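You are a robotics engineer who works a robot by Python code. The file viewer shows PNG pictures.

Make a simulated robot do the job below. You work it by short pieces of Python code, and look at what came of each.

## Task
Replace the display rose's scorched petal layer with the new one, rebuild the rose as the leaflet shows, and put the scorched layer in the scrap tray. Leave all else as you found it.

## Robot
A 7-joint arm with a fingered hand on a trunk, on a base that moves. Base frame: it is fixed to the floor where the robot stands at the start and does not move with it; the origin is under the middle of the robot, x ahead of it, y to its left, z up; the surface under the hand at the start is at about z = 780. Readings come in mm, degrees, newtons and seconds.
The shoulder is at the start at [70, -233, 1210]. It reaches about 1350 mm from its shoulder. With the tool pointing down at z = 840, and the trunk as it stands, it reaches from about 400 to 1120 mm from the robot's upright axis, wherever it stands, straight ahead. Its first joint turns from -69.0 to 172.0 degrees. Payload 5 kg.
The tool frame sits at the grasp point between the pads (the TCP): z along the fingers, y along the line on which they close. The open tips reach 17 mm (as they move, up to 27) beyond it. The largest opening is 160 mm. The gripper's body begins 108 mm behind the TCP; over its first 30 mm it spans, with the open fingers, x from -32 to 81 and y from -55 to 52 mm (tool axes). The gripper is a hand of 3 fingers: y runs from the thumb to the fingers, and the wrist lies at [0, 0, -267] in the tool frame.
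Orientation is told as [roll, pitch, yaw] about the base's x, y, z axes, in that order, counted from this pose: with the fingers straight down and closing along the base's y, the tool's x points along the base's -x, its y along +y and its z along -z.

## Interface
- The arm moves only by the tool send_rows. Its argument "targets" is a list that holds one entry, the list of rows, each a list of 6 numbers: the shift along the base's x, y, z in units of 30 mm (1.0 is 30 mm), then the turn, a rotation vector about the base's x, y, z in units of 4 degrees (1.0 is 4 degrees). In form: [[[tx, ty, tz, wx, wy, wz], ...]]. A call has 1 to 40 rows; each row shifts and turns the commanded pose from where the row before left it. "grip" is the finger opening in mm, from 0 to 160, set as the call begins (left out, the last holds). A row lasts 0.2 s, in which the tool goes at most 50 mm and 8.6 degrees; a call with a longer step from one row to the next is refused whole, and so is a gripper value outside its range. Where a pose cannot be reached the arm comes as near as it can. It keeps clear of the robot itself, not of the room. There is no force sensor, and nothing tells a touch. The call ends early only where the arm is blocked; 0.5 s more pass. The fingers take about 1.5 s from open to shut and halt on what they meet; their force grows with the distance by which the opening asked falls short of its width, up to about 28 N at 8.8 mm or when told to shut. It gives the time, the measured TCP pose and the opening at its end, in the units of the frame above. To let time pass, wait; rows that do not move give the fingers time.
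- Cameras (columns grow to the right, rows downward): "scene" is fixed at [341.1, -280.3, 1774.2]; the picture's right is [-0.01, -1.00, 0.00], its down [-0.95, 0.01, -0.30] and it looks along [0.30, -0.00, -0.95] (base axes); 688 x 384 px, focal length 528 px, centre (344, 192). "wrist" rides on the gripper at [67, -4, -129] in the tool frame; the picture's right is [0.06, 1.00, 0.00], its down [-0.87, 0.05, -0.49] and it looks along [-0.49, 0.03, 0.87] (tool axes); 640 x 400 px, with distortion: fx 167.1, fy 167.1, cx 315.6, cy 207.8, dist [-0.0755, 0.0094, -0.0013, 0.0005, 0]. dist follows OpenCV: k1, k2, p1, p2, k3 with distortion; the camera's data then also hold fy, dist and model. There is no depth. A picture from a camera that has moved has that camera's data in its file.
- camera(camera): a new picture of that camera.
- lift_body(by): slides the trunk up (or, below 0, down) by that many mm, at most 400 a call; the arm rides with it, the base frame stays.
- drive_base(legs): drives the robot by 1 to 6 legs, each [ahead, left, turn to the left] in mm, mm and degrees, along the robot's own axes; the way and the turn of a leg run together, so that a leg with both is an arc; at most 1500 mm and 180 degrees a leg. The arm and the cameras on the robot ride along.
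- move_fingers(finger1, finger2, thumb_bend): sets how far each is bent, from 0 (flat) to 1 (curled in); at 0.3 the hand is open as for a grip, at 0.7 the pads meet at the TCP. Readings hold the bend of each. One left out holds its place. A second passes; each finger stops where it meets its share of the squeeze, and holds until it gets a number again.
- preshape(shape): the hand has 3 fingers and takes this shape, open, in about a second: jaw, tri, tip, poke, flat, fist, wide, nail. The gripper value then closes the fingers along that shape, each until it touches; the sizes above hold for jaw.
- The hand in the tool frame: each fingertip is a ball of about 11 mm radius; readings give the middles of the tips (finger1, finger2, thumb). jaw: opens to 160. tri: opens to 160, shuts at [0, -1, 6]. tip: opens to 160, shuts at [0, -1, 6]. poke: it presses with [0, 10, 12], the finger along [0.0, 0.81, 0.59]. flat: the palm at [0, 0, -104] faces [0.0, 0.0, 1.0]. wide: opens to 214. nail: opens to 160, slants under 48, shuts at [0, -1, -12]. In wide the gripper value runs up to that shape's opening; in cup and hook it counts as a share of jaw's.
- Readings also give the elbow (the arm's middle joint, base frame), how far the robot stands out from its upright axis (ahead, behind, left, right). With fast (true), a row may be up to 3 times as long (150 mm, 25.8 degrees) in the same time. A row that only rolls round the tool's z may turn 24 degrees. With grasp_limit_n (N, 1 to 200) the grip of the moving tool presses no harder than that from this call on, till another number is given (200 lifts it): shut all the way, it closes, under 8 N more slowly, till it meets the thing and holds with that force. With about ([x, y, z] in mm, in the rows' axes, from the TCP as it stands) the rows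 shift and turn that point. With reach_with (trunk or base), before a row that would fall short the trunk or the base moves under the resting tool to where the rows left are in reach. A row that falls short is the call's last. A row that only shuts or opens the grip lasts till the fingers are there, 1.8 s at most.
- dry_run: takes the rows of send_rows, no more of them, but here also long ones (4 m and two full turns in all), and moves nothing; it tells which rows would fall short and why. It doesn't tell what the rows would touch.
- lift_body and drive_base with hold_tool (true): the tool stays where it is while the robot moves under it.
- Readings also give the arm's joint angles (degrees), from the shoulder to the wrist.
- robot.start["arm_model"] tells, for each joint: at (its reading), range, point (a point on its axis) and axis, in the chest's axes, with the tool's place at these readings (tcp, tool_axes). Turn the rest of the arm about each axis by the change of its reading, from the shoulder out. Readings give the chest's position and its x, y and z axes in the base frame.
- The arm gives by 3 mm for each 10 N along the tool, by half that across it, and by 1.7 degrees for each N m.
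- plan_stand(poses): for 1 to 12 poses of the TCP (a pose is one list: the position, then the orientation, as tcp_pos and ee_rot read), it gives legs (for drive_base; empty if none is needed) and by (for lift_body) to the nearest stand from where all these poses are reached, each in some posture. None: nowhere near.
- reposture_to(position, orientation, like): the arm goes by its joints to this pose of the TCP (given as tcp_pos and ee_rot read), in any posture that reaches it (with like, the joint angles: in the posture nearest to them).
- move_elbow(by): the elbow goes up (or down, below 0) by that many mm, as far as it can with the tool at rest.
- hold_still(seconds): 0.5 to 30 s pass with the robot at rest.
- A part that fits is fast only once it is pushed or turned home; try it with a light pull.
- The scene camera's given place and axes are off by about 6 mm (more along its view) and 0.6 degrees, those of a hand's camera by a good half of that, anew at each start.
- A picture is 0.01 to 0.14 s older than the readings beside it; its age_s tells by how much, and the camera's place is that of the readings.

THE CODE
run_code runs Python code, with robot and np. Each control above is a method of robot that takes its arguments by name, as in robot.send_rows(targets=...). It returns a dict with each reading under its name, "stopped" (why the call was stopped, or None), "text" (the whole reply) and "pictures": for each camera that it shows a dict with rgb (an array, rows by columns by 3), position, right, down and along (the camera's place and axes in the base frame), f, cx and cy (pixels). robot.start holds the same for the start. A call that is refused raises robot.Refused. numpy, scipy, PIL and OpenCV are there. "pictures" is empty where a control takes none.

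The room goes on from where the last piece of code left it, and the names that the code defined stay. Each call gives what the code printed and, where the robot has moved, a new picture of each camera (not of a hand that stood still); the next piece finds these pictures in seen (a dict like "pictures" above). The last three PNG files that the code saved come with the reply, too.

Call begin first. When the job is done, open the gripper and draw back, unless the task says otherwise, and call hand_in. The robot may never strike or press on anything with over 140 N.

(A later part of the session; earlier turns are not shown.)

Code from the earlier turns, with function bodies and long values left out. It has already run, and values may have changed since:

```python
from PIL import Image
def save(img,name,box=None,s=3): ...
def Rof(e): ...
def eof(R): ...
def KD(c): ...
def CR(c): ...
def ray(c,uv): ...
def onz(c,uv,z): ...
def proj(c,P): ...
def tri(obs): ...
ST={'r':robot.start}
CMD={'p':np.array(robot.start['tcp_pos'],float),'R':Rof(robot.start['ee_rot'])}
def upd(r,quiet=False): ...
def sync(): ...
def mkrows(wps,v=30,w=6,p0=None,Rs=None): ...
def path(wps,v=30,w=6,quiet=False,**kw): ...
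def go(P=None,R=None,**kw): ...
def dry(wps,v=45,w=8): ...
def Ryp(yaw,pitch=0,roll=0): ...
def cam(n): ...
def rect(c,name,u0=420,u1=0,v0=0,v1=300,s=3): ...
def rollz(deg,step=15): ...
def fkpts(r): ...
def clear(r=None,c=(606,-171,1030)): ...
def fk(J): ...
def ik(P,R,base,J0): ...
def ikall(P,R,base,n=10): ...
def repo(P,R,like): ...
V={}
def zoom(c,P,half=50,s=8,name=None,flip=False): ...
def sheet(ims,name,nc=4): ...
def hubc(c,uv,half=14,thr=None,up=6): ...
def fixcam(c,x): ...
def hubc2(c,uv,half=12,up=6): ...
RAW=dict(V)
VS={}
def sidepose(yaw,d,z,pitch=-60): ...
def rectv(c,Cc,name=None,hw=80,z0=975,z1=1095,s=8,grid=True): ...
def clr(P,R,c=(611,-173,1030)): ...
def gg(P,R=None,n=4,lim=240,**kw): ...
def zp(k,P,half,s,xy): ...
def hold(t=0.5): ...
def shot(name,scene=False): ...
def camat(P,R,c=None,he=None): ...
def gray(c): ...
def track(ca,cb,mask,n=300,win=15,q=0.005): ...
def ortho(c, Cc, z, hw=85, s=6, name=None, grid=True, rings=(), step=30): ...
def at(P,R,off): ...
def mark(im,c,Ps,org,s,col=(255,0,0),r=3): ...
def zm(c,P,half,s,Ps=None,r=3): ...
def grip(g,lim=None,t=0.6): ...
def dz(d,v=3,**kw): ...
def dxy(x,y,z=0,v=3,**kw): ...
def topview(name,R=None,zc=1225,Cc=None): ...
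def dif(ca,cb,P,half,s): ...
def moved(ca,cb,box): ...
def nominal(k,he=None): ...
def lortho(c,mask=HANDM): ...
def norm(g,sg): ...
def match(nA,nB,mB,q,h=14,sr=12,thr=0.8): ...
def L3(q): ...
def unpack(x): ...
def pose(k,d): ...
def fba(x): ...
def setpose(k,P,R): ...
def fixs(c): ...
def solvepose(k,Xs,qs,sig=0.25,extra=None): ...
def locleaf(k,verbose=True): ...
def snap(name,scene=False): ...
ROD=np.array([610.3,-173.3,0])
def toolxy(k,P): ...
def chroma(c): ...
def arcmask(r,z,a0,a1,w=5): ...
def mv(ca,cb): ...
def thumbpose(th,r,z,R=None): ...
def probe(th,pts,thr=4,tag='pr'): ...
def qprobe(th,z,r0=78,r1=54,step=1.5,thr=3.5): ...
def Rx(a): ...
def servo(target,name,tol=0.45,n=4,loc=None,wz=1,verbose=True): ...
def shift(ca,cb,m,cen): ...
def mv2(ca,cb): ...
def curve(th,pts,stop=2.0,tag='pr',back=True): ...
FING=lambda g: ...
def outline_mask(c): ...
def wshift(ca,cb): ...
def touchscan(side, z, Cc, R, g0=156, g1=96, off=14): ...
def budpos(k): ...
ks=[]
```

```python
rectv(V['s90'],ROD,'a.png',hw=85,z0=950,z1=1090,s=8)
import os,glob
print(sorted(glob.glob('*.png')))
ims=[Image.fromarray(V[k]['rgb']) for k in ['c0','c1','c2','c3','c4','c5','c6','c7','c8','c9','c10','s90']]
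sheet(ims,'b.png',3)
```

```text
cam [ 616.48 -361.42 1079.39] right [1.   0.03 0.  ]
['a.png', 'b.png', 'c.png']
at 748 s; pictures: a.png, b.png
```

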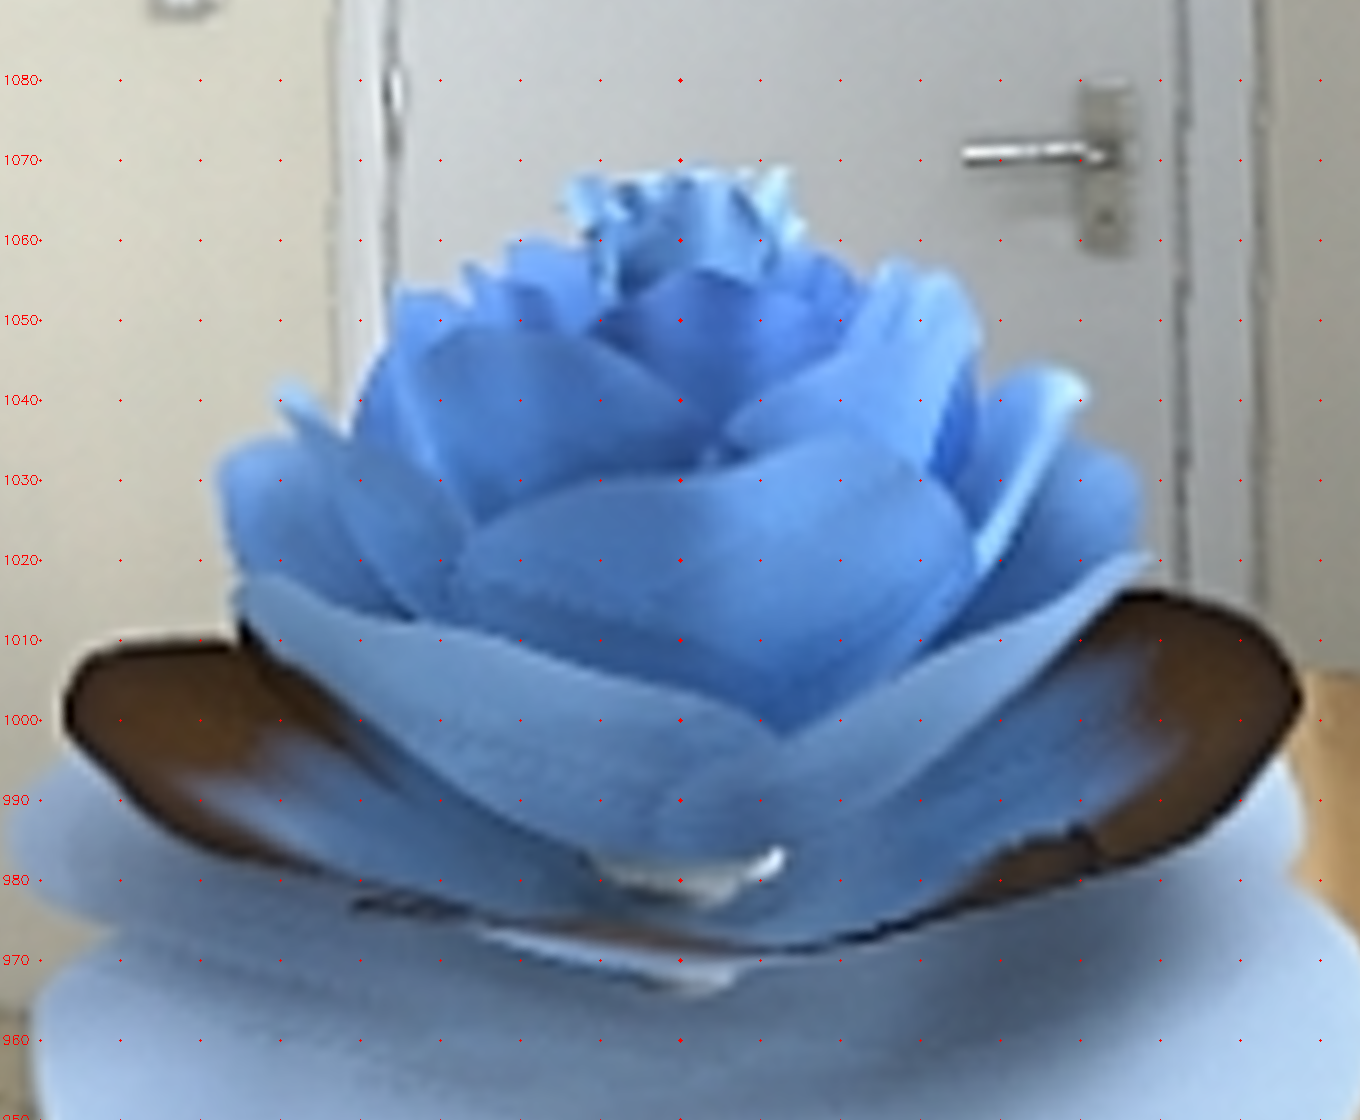

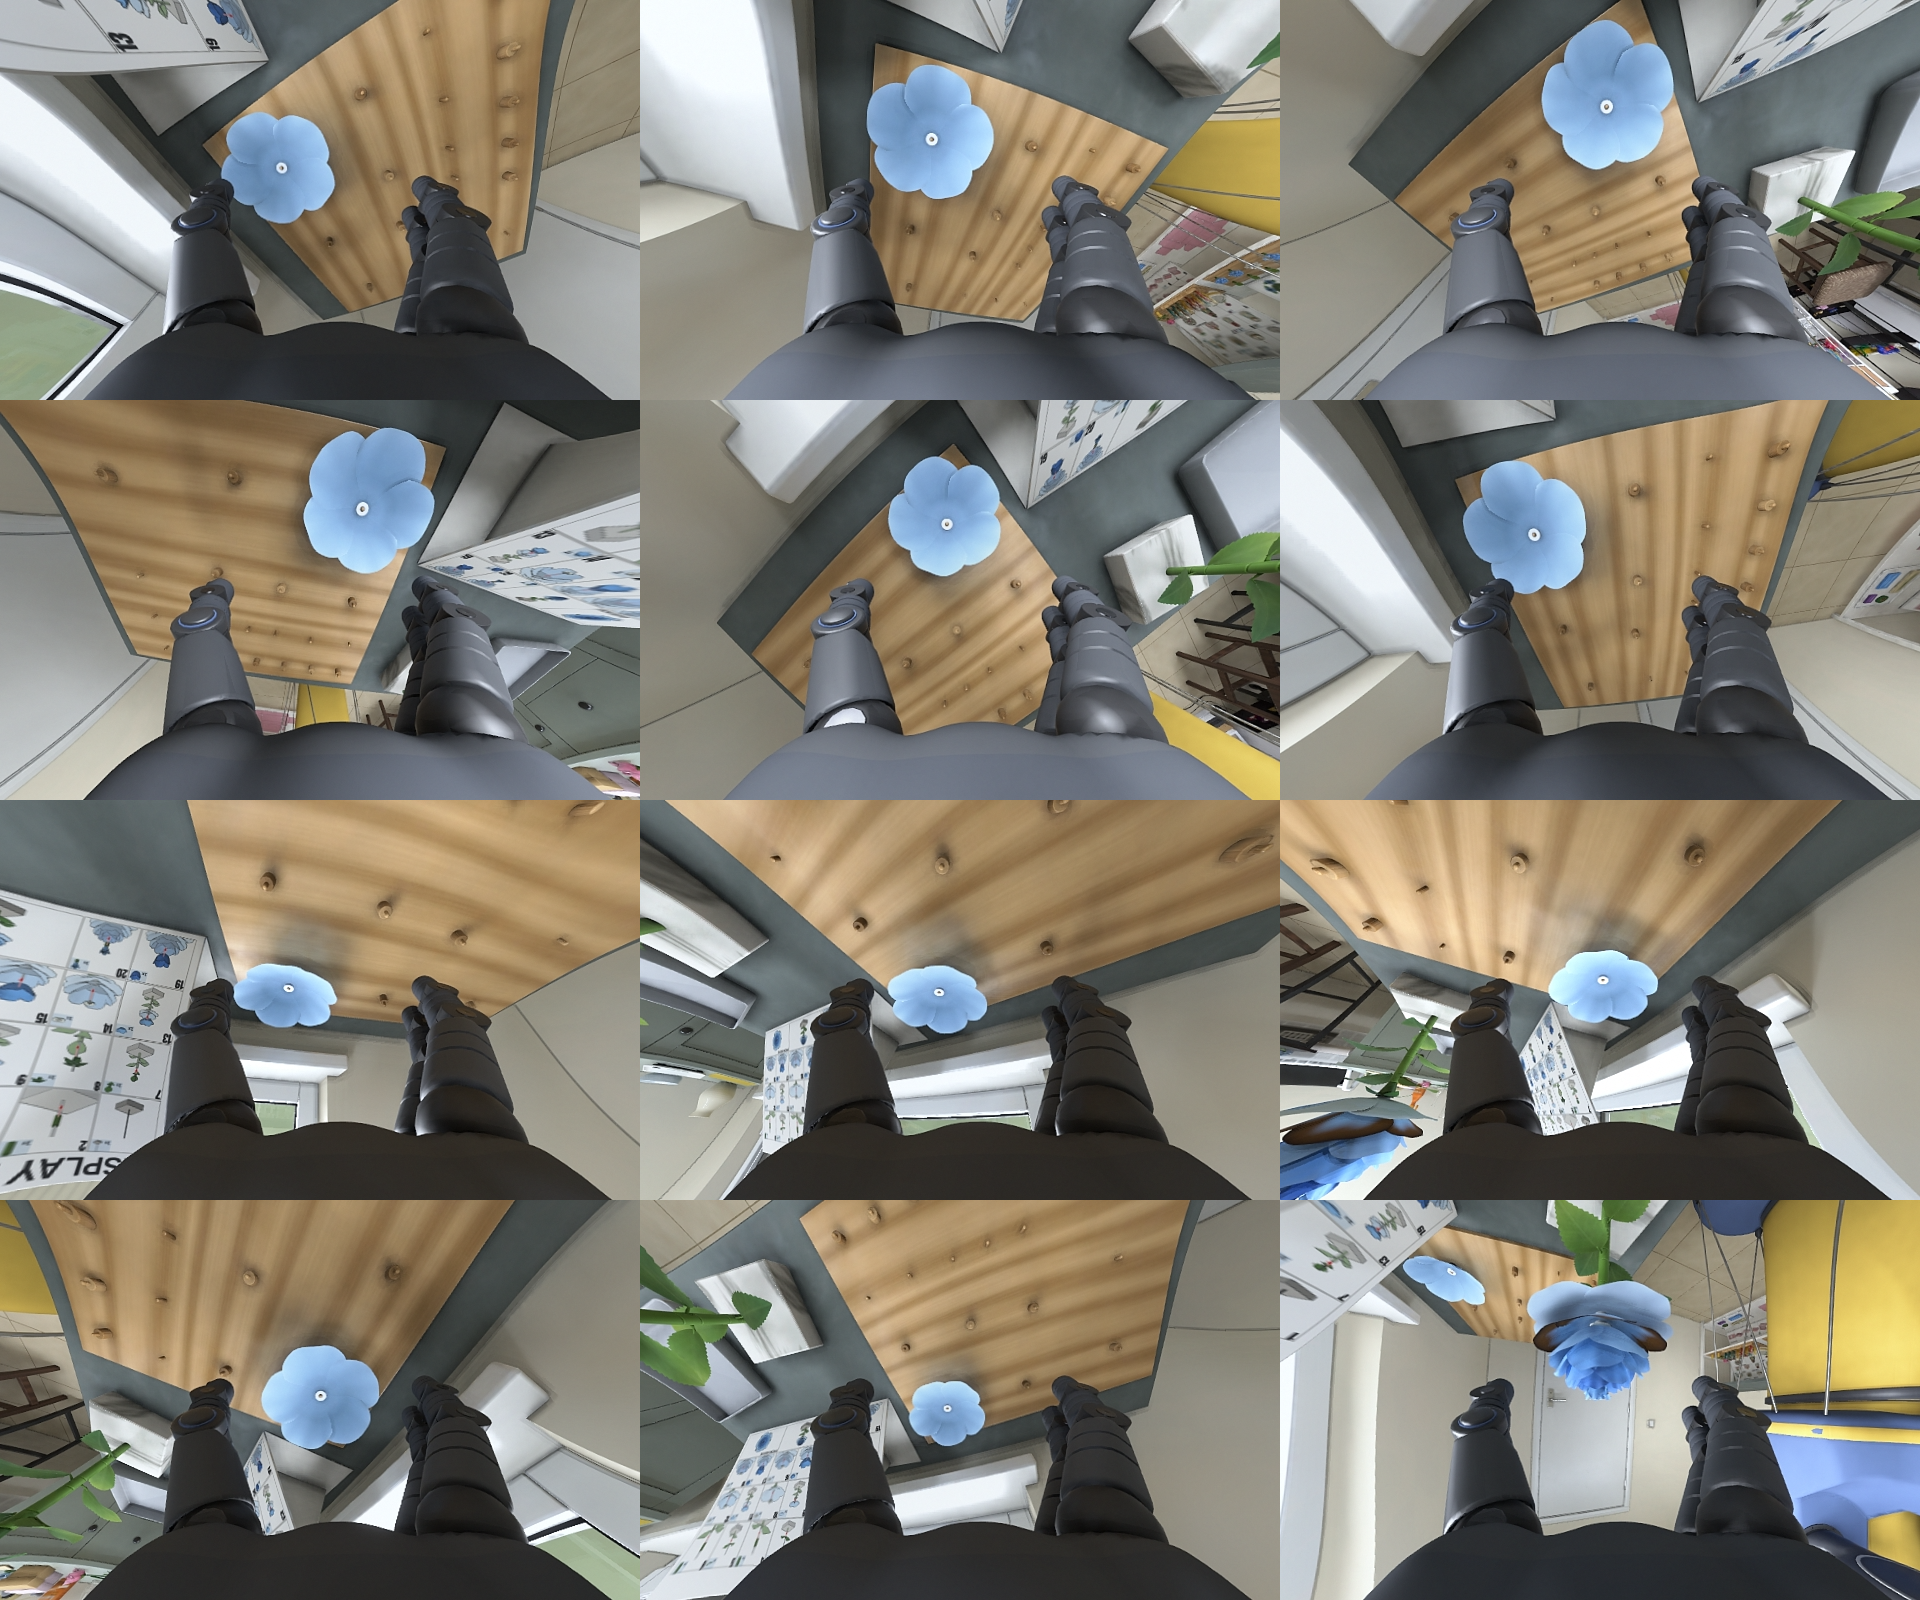

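```python
for k in ['r0','r1','r2','r3','r4','r5','u0','u1','u2','u3','u4','u5','c7','c8','s50','s130','t0','t1','t2','t3','t4','t5']: print(k,V[k]['position'].round(),eof(V[k]['R']))
sheet([Image.fromarray(V[k]['rgb']) for k in ['r0','r1','r2','r3','r4','r5','u0','u1','u2','u3','u4','u5']],'a.png',3)
sheet([Image.fromarray(V[k]['rgb']).crop((200,130,440,330)).resize((720,600),Image.BICUBIC) for k in ['h_jaw_50','h_jaw_26','h_nail_50','h_nail_26']],'b.png',2)
```

```text
r0 [ 608. -180. 1242.] [ 0.14 -0.22 -0.12]
r1 [ 542. -181. 1233.] [-0.02 -0.04 -0.02]
r2 [ 614. -235. 1233.] [-0.25  0.18 90.01]
r3 [ 615. -404. 1170.] [  0.22 -40.02  90.07]
r4 [ 614. -432. 1071.] [  0.35 -59.9   89.91]
r5 [ 614. -436. 1000.] [  0.99 -69.58  89.  ]
u0 [806. 170. 991.] [ 0.17  0.11 -0.06]
u1 [805. 169. 990.] [ 0.13  0.12 -0.07]
u2 [806. 169. 990.] [ 0.13  0.12 -0.07]
u3 [806. 169. 990.] [ 0.13  0.12 -0.07]
u4 [806. 171. 991.] [ 0.06  0.09 -0.08]
u5 [805. 168. 991.] [ 0.17  0.17 -0.01]
c7 [827. 115. 992.] [ -0.23 -19.83 -50.2 ]
c8 [897. 130. 979.] [  0.17 -24.56 -85.14]
s50 [ 490. -323. 1078.] [  0.54 -59.94  49.71]
s130 [ 736. -312. 1078.] [ -0.44 -60.   130.5 ]
t0 [805. 167. 990.] [ 0.12  0.1  -0.1 ]
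t1 [806. 170. 992.] [ 0.07  0.17 -0.14]
t2 [804. 170. 991.] [ 0.21  0.14 -0.13]
t3 [805. 169. 992.] [ 0.12  0.06 -0.09]
t4 [805. 171. 991.] [ 0.19  0.1  -0.04]
t5 [806. 169. 992.] [ 0.1   0.12 -0.06]
at 748 s; pictures: a.png, b.png
```

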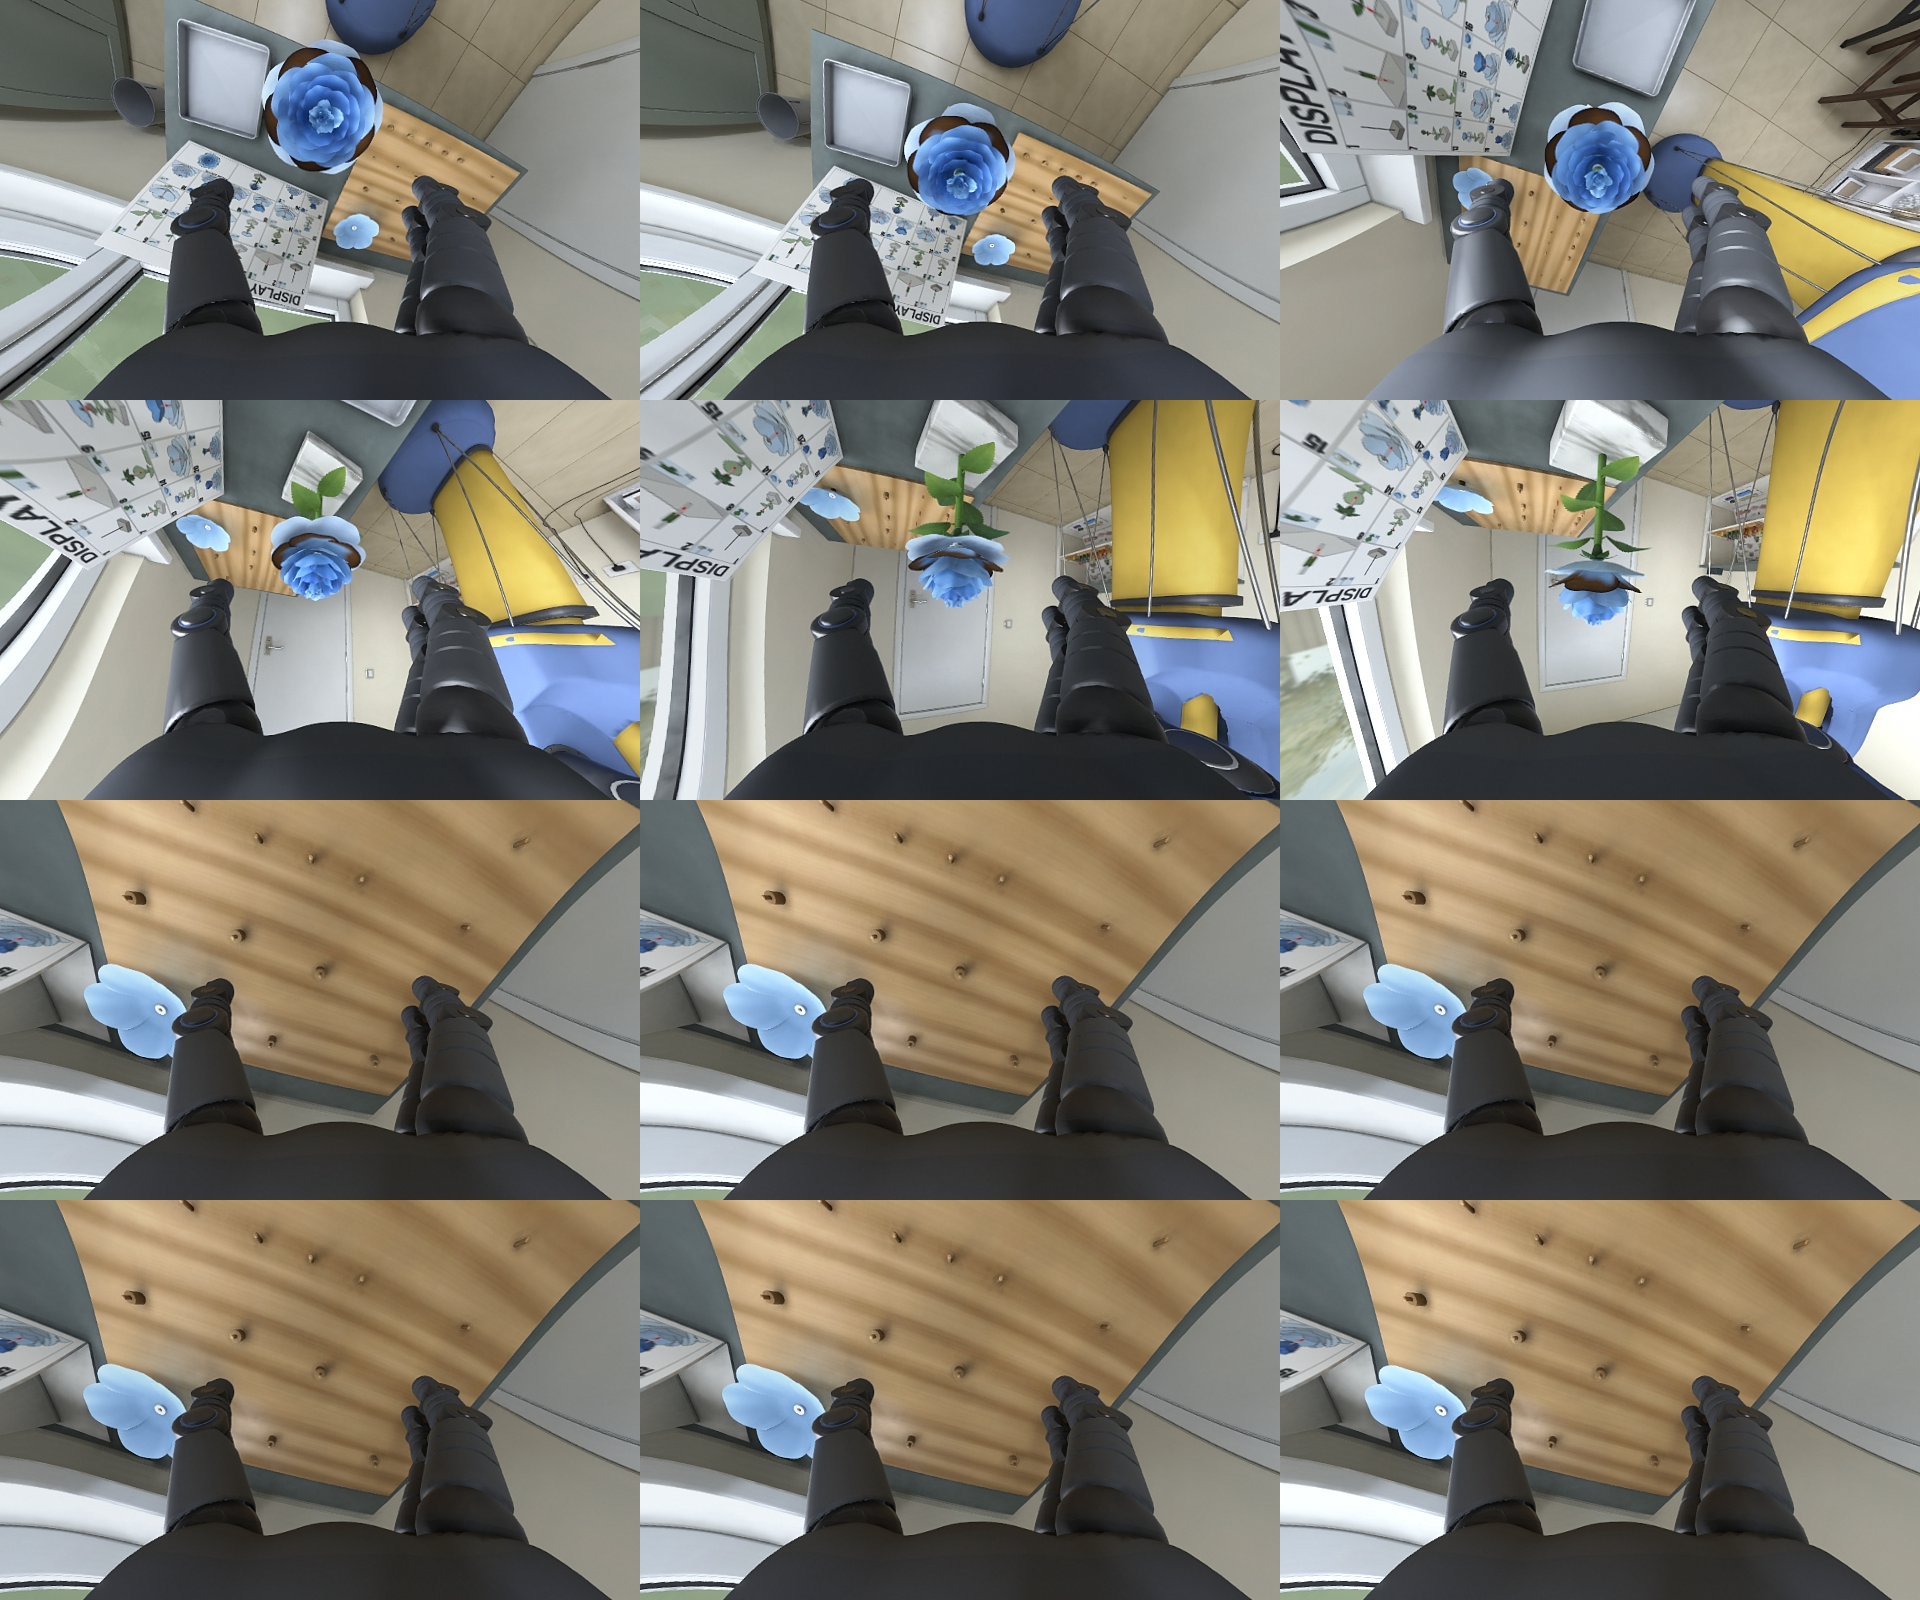

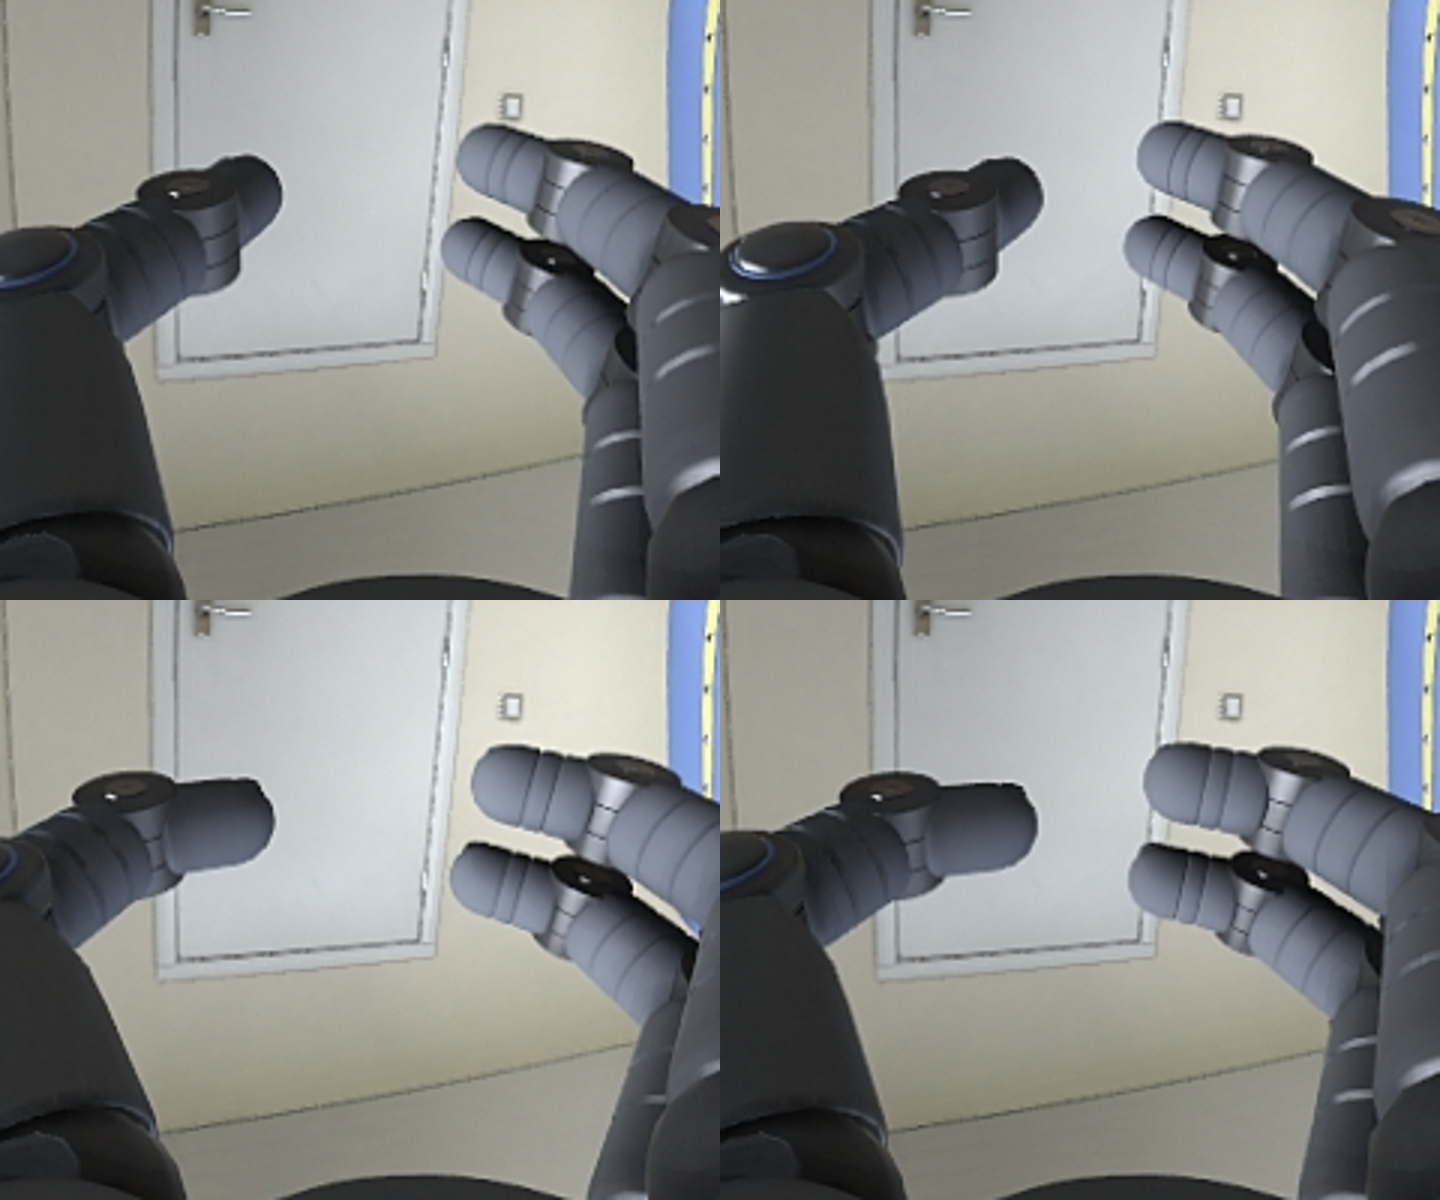

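```python
print(list(VS.keys())[:60])
for k in ['p0','p1','p2','p3']: print(k,V[k]['tcp'],eof(V[k]['R']))
sheet([Image.fromarray(V[k]['rgb']) for k in ['p0','p1','p2','p3']]+[Image.fromarray(VS[k]['rgb']).resize((640,357)) for k in ['p0','p1','p2','p3'] if k in VS],'a.png',2)
sheet([Image.fromarray(V[k]['rgb']).crop((250,165,390,265)).resize((980,700),Image.BICUBIC) for k in ['h_nail_100','h_nail_50','h_nail_26','h_nail_0']],'b.png',2)
print(type(RAW), list(RAW.keys())[:80] if isinstance(RAW,dict) else len(RAW))
```

```text
['r1', 'r2', 'h_jaw_100', 'h_jaw_50', 'h_jaw_26', 'h_jaw_0', 'h_tri_100', 'h_tri_50', 'h_tri_26', 'h_tri_0', 'h_tip_100', 'h_tip_50', 'h_tip_26', 'h_tip_0', 'h_nail_100', 'h_nail_50', 'h_nail_26', 'h_nail_0', 'bud_h', 'bud_1', 'bud_2', 'bud_g', 'bud_3', 'bud_4', 'bud_5', 'top1', 'd0', 'd1', 'd2', 'd3', 'd4', 'd5', 'e0', 'e26', 'e22', 'e18', 'f0', 'f1', 'g0', 'g6', 'g9', 'g11', 'g13', 'g15', 'i0', 'i1', 'i2', 'i3', 'i4', 'top2', 'pin_hi', 'pin_lo', 'a0', 'a1036', 'a1033', 'a1031', 'a2', 'ag128', 'ag124', 'ag120']
p0 [849.07 169.69 858.63] [  0.15   0.08 -20.03]
p1 [905.11 170.3  850.55] [  0.2  -45.01 -30.27]
p2 [935.5  149.32 825.75] [ -0.34 -55.02 -29.81]
p3 [923.53 191.12 827.01] [ -0.01 -49.87  -0.3 ]
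<class 'dict'> ['b0', 'b1', 'b2', 'c0', 'c1', 'c2', 'c3', 'c4', 'c5', 'c6', 'c7', 'c8', 'c9', 'c10', 'r0', 'r1', 'r2', 'r3', 'r4', 'r5', 's90', 's130', 's50', 'h_jaw_100', 'h_jaw_50', 'h_jaw_26', 'h_jaw_0', 'h_tri_100', 'h_tri_50', 'h_tri_26', 'h_tri_0', 'h_tip_100', 'h_tip_50', 'h_tip_26', 'h_tip_0', 'h_nail_100', 'h_nail_50', 'h_nail_26', 'h_nail_0', 'p0', 'p1', 'p2', 'p3', 'w0', 'w1', 'w2', 't0', 't1', 't2', 't3', 't4', 't5', 'u0', 'u1', 'u2', 'u3', 'u4', 'u5', 'top0', 'bud_h', 'bud_1', 'bud_2', 'bud_g', 'bud_3', 'bud_4', 'bud_5', 'top1', 'd0', 'd1', 'd2', 'd3', 'd4', 'd5', 'e0', 'e26', 'e22', 'e18', 'f0', 'f1', 'g0']
at 748 s; pictures: a.png, b.png
```

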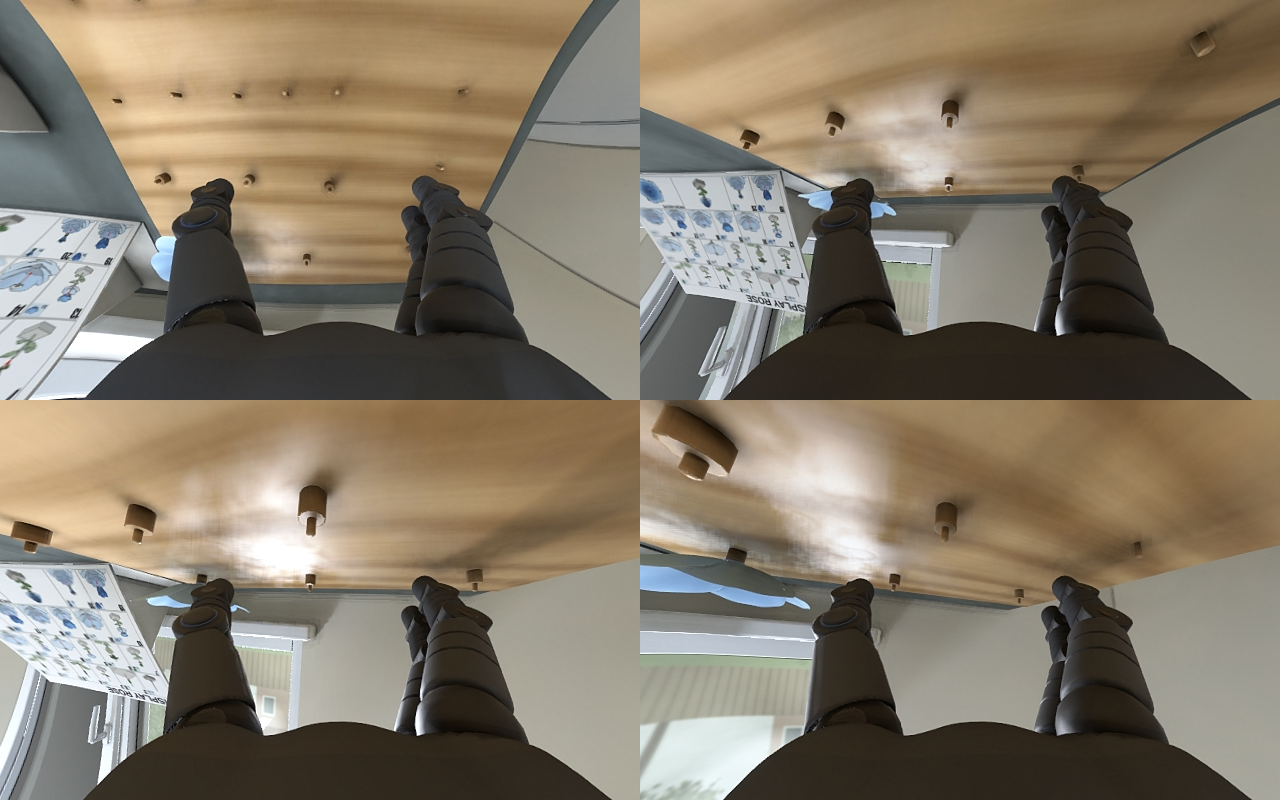

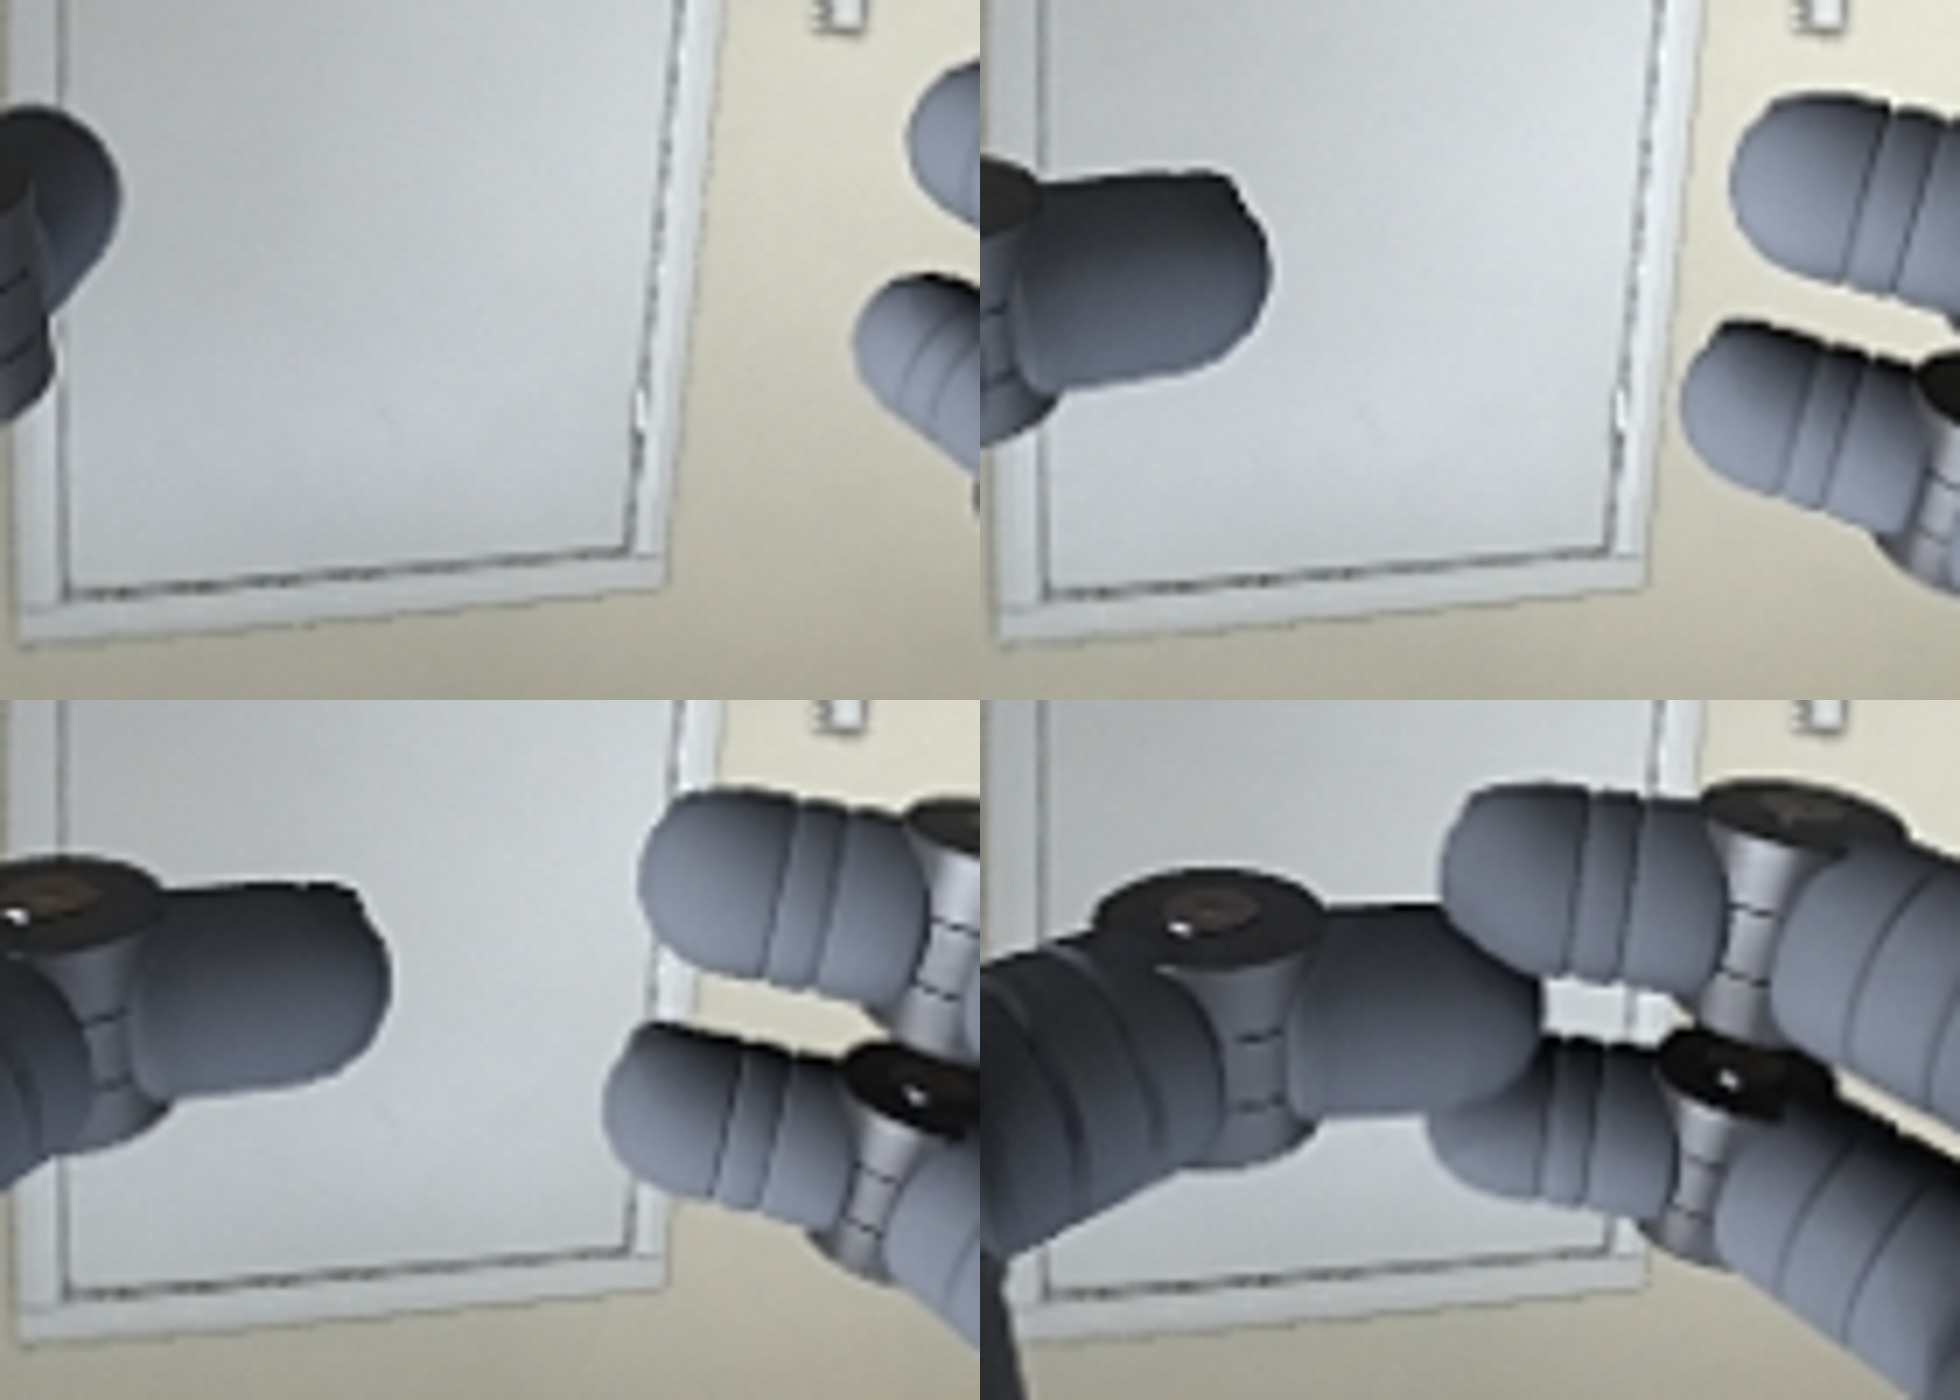

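```python
ims=[]
for k in ['h_jaw_100','h_jaw_26','h_nail_50','h_nail_26']:
    print(V[k]['tcp'],eof(V[k]['R']))
    ims.append(zm(VS[k],V[k]['tcp']-V[k]['R'][:,2]*25,60,6))
sheet(ims,'a.png',2)
r=ST['r']; print({k:v for k,v in r.items() if k not in('text','pictures')})
print(robot.start['arm_model'])
```

```text
[ 559.22 -250.84 1327.86] [ -0.18 -71.83  90.21]
[ 559.22 -250.89 1327.86] [ -0.18 -71.83  90.21]
[ 559.22 -250.89 1327.86] [ -0.18 -71.83  90.21]
[ 559.22 -250.89 1327.86] [ -0.18 -71.83  90.21]
{'stopped': None, 'time_s': 747.9, 'tcp_pos': [543.6, -170.3, 1094.4], 'ee_rot': [-0.1, -0.2, 170.1], 'opening': 149.6, 'shape': 'jaw', 'bend': [0.32, 0.33, 0.33], 'fingertips': [[14.7, 86.3, 5.6], [-15.5, 85.8, 6.0], [-1.0, -87.8, 5.7]], 'joint angles': [120.1, 51.8, -119.5, 135.6, -73.6, 9.0, -89.9], 'elbow': [401.0, -553.2, 1571.6], 'trunk travel left (down, up)': [-790.0, 150.0], 'robot x, y, heading': [-1.2, 104.3, -0.4], 'stands out': [635.0, 280.0, 280.0, 754.0], 'chest position': [5.5, 94.2, 1399.0], 'chest axes': [[1.0, -0.002, -0.0036], [0.002, 1.0, 0.0046], [0.0036, -0.0046, 1.0]]}
{'at': [-10.94, 132.6, 15.69, 113.54, -71.35, 37.64, 40.27], 'range': [[-66.0, 170.0], [-23.0, 147.0], [-147.0, 147.0], [2.0, 144.0], [-84.0, 84.0], [-115.0, 115.0], [-172.0, 172.0]], 'point': [[66.7, -139.0, 1.4], [66.7, -227.0, 1.9], [88.1, -350.4, 114.6], [174.9, -631.5, 378.0], [554.9, -458.8, 293.6], [592.4, -503.4, 219.6], [592.6, -503.9, 164.6]], 'axis': [[0.0, -1.0, 0.0052], [-0.9823, 0.001, 0.1871], [0.1266, -0.7327, 0.6687], [-0.133, 0.6555, 0.7434], [0.5087, -0.5986, 0.6188], [0.7634, 0.6459, -0.0027], [0.0046, -0.0096, -0.9999]], 'slides': [False, False, False, False, False, False, False], 'tcp': [593.6, -506.0, -47.1], 'tool_axes': [[-1.0, 0.0005, -0.0046], [0.0005,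 1.0, -0.0096], [0.0046, -0.0096, -0.9999]]}
at 748 s; pictures: a.png
```

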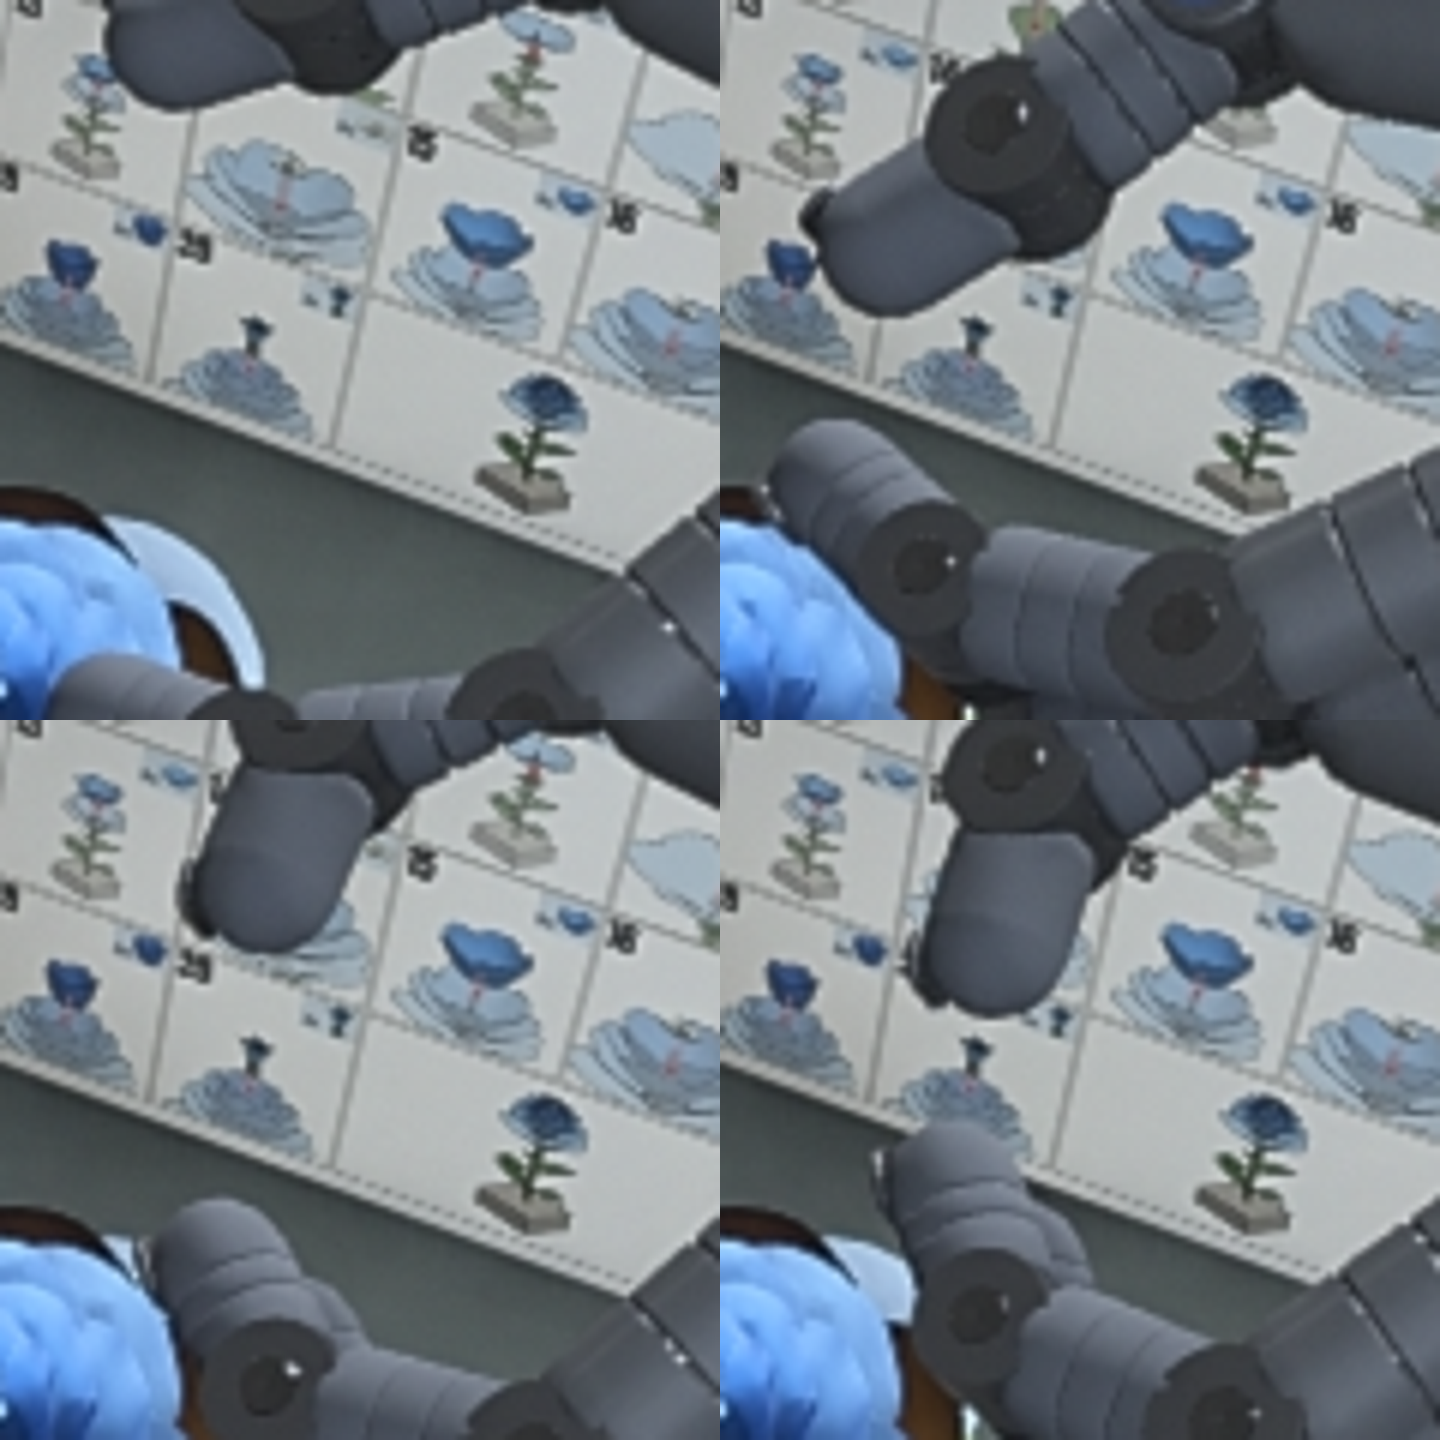

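```python
rectv(V['r5'],ROD,'a.png',hw=105,z0=880,z1=1085,s=6)
rectv(V['r4'],ROD,'b.png',hw=105,z0=880,z1=1085,s=6)
ims=[]
for k in ['h_jaw_100','h_jaw_50']:
    ims.append(zm(VS[k],V[k]['tcp']-V[k]['R'][:,2]*45,100,4))
sheet(ims,'c.png',2)
```

```text
cam [ 614.33 -436.38  999.56] right [1.   0.02 0.  ]
cam [ 614.37 -431.93 1071.24] right [1.   0.02 0.  ]
at 748 s; pictures: a.png, b.png, c.png
```

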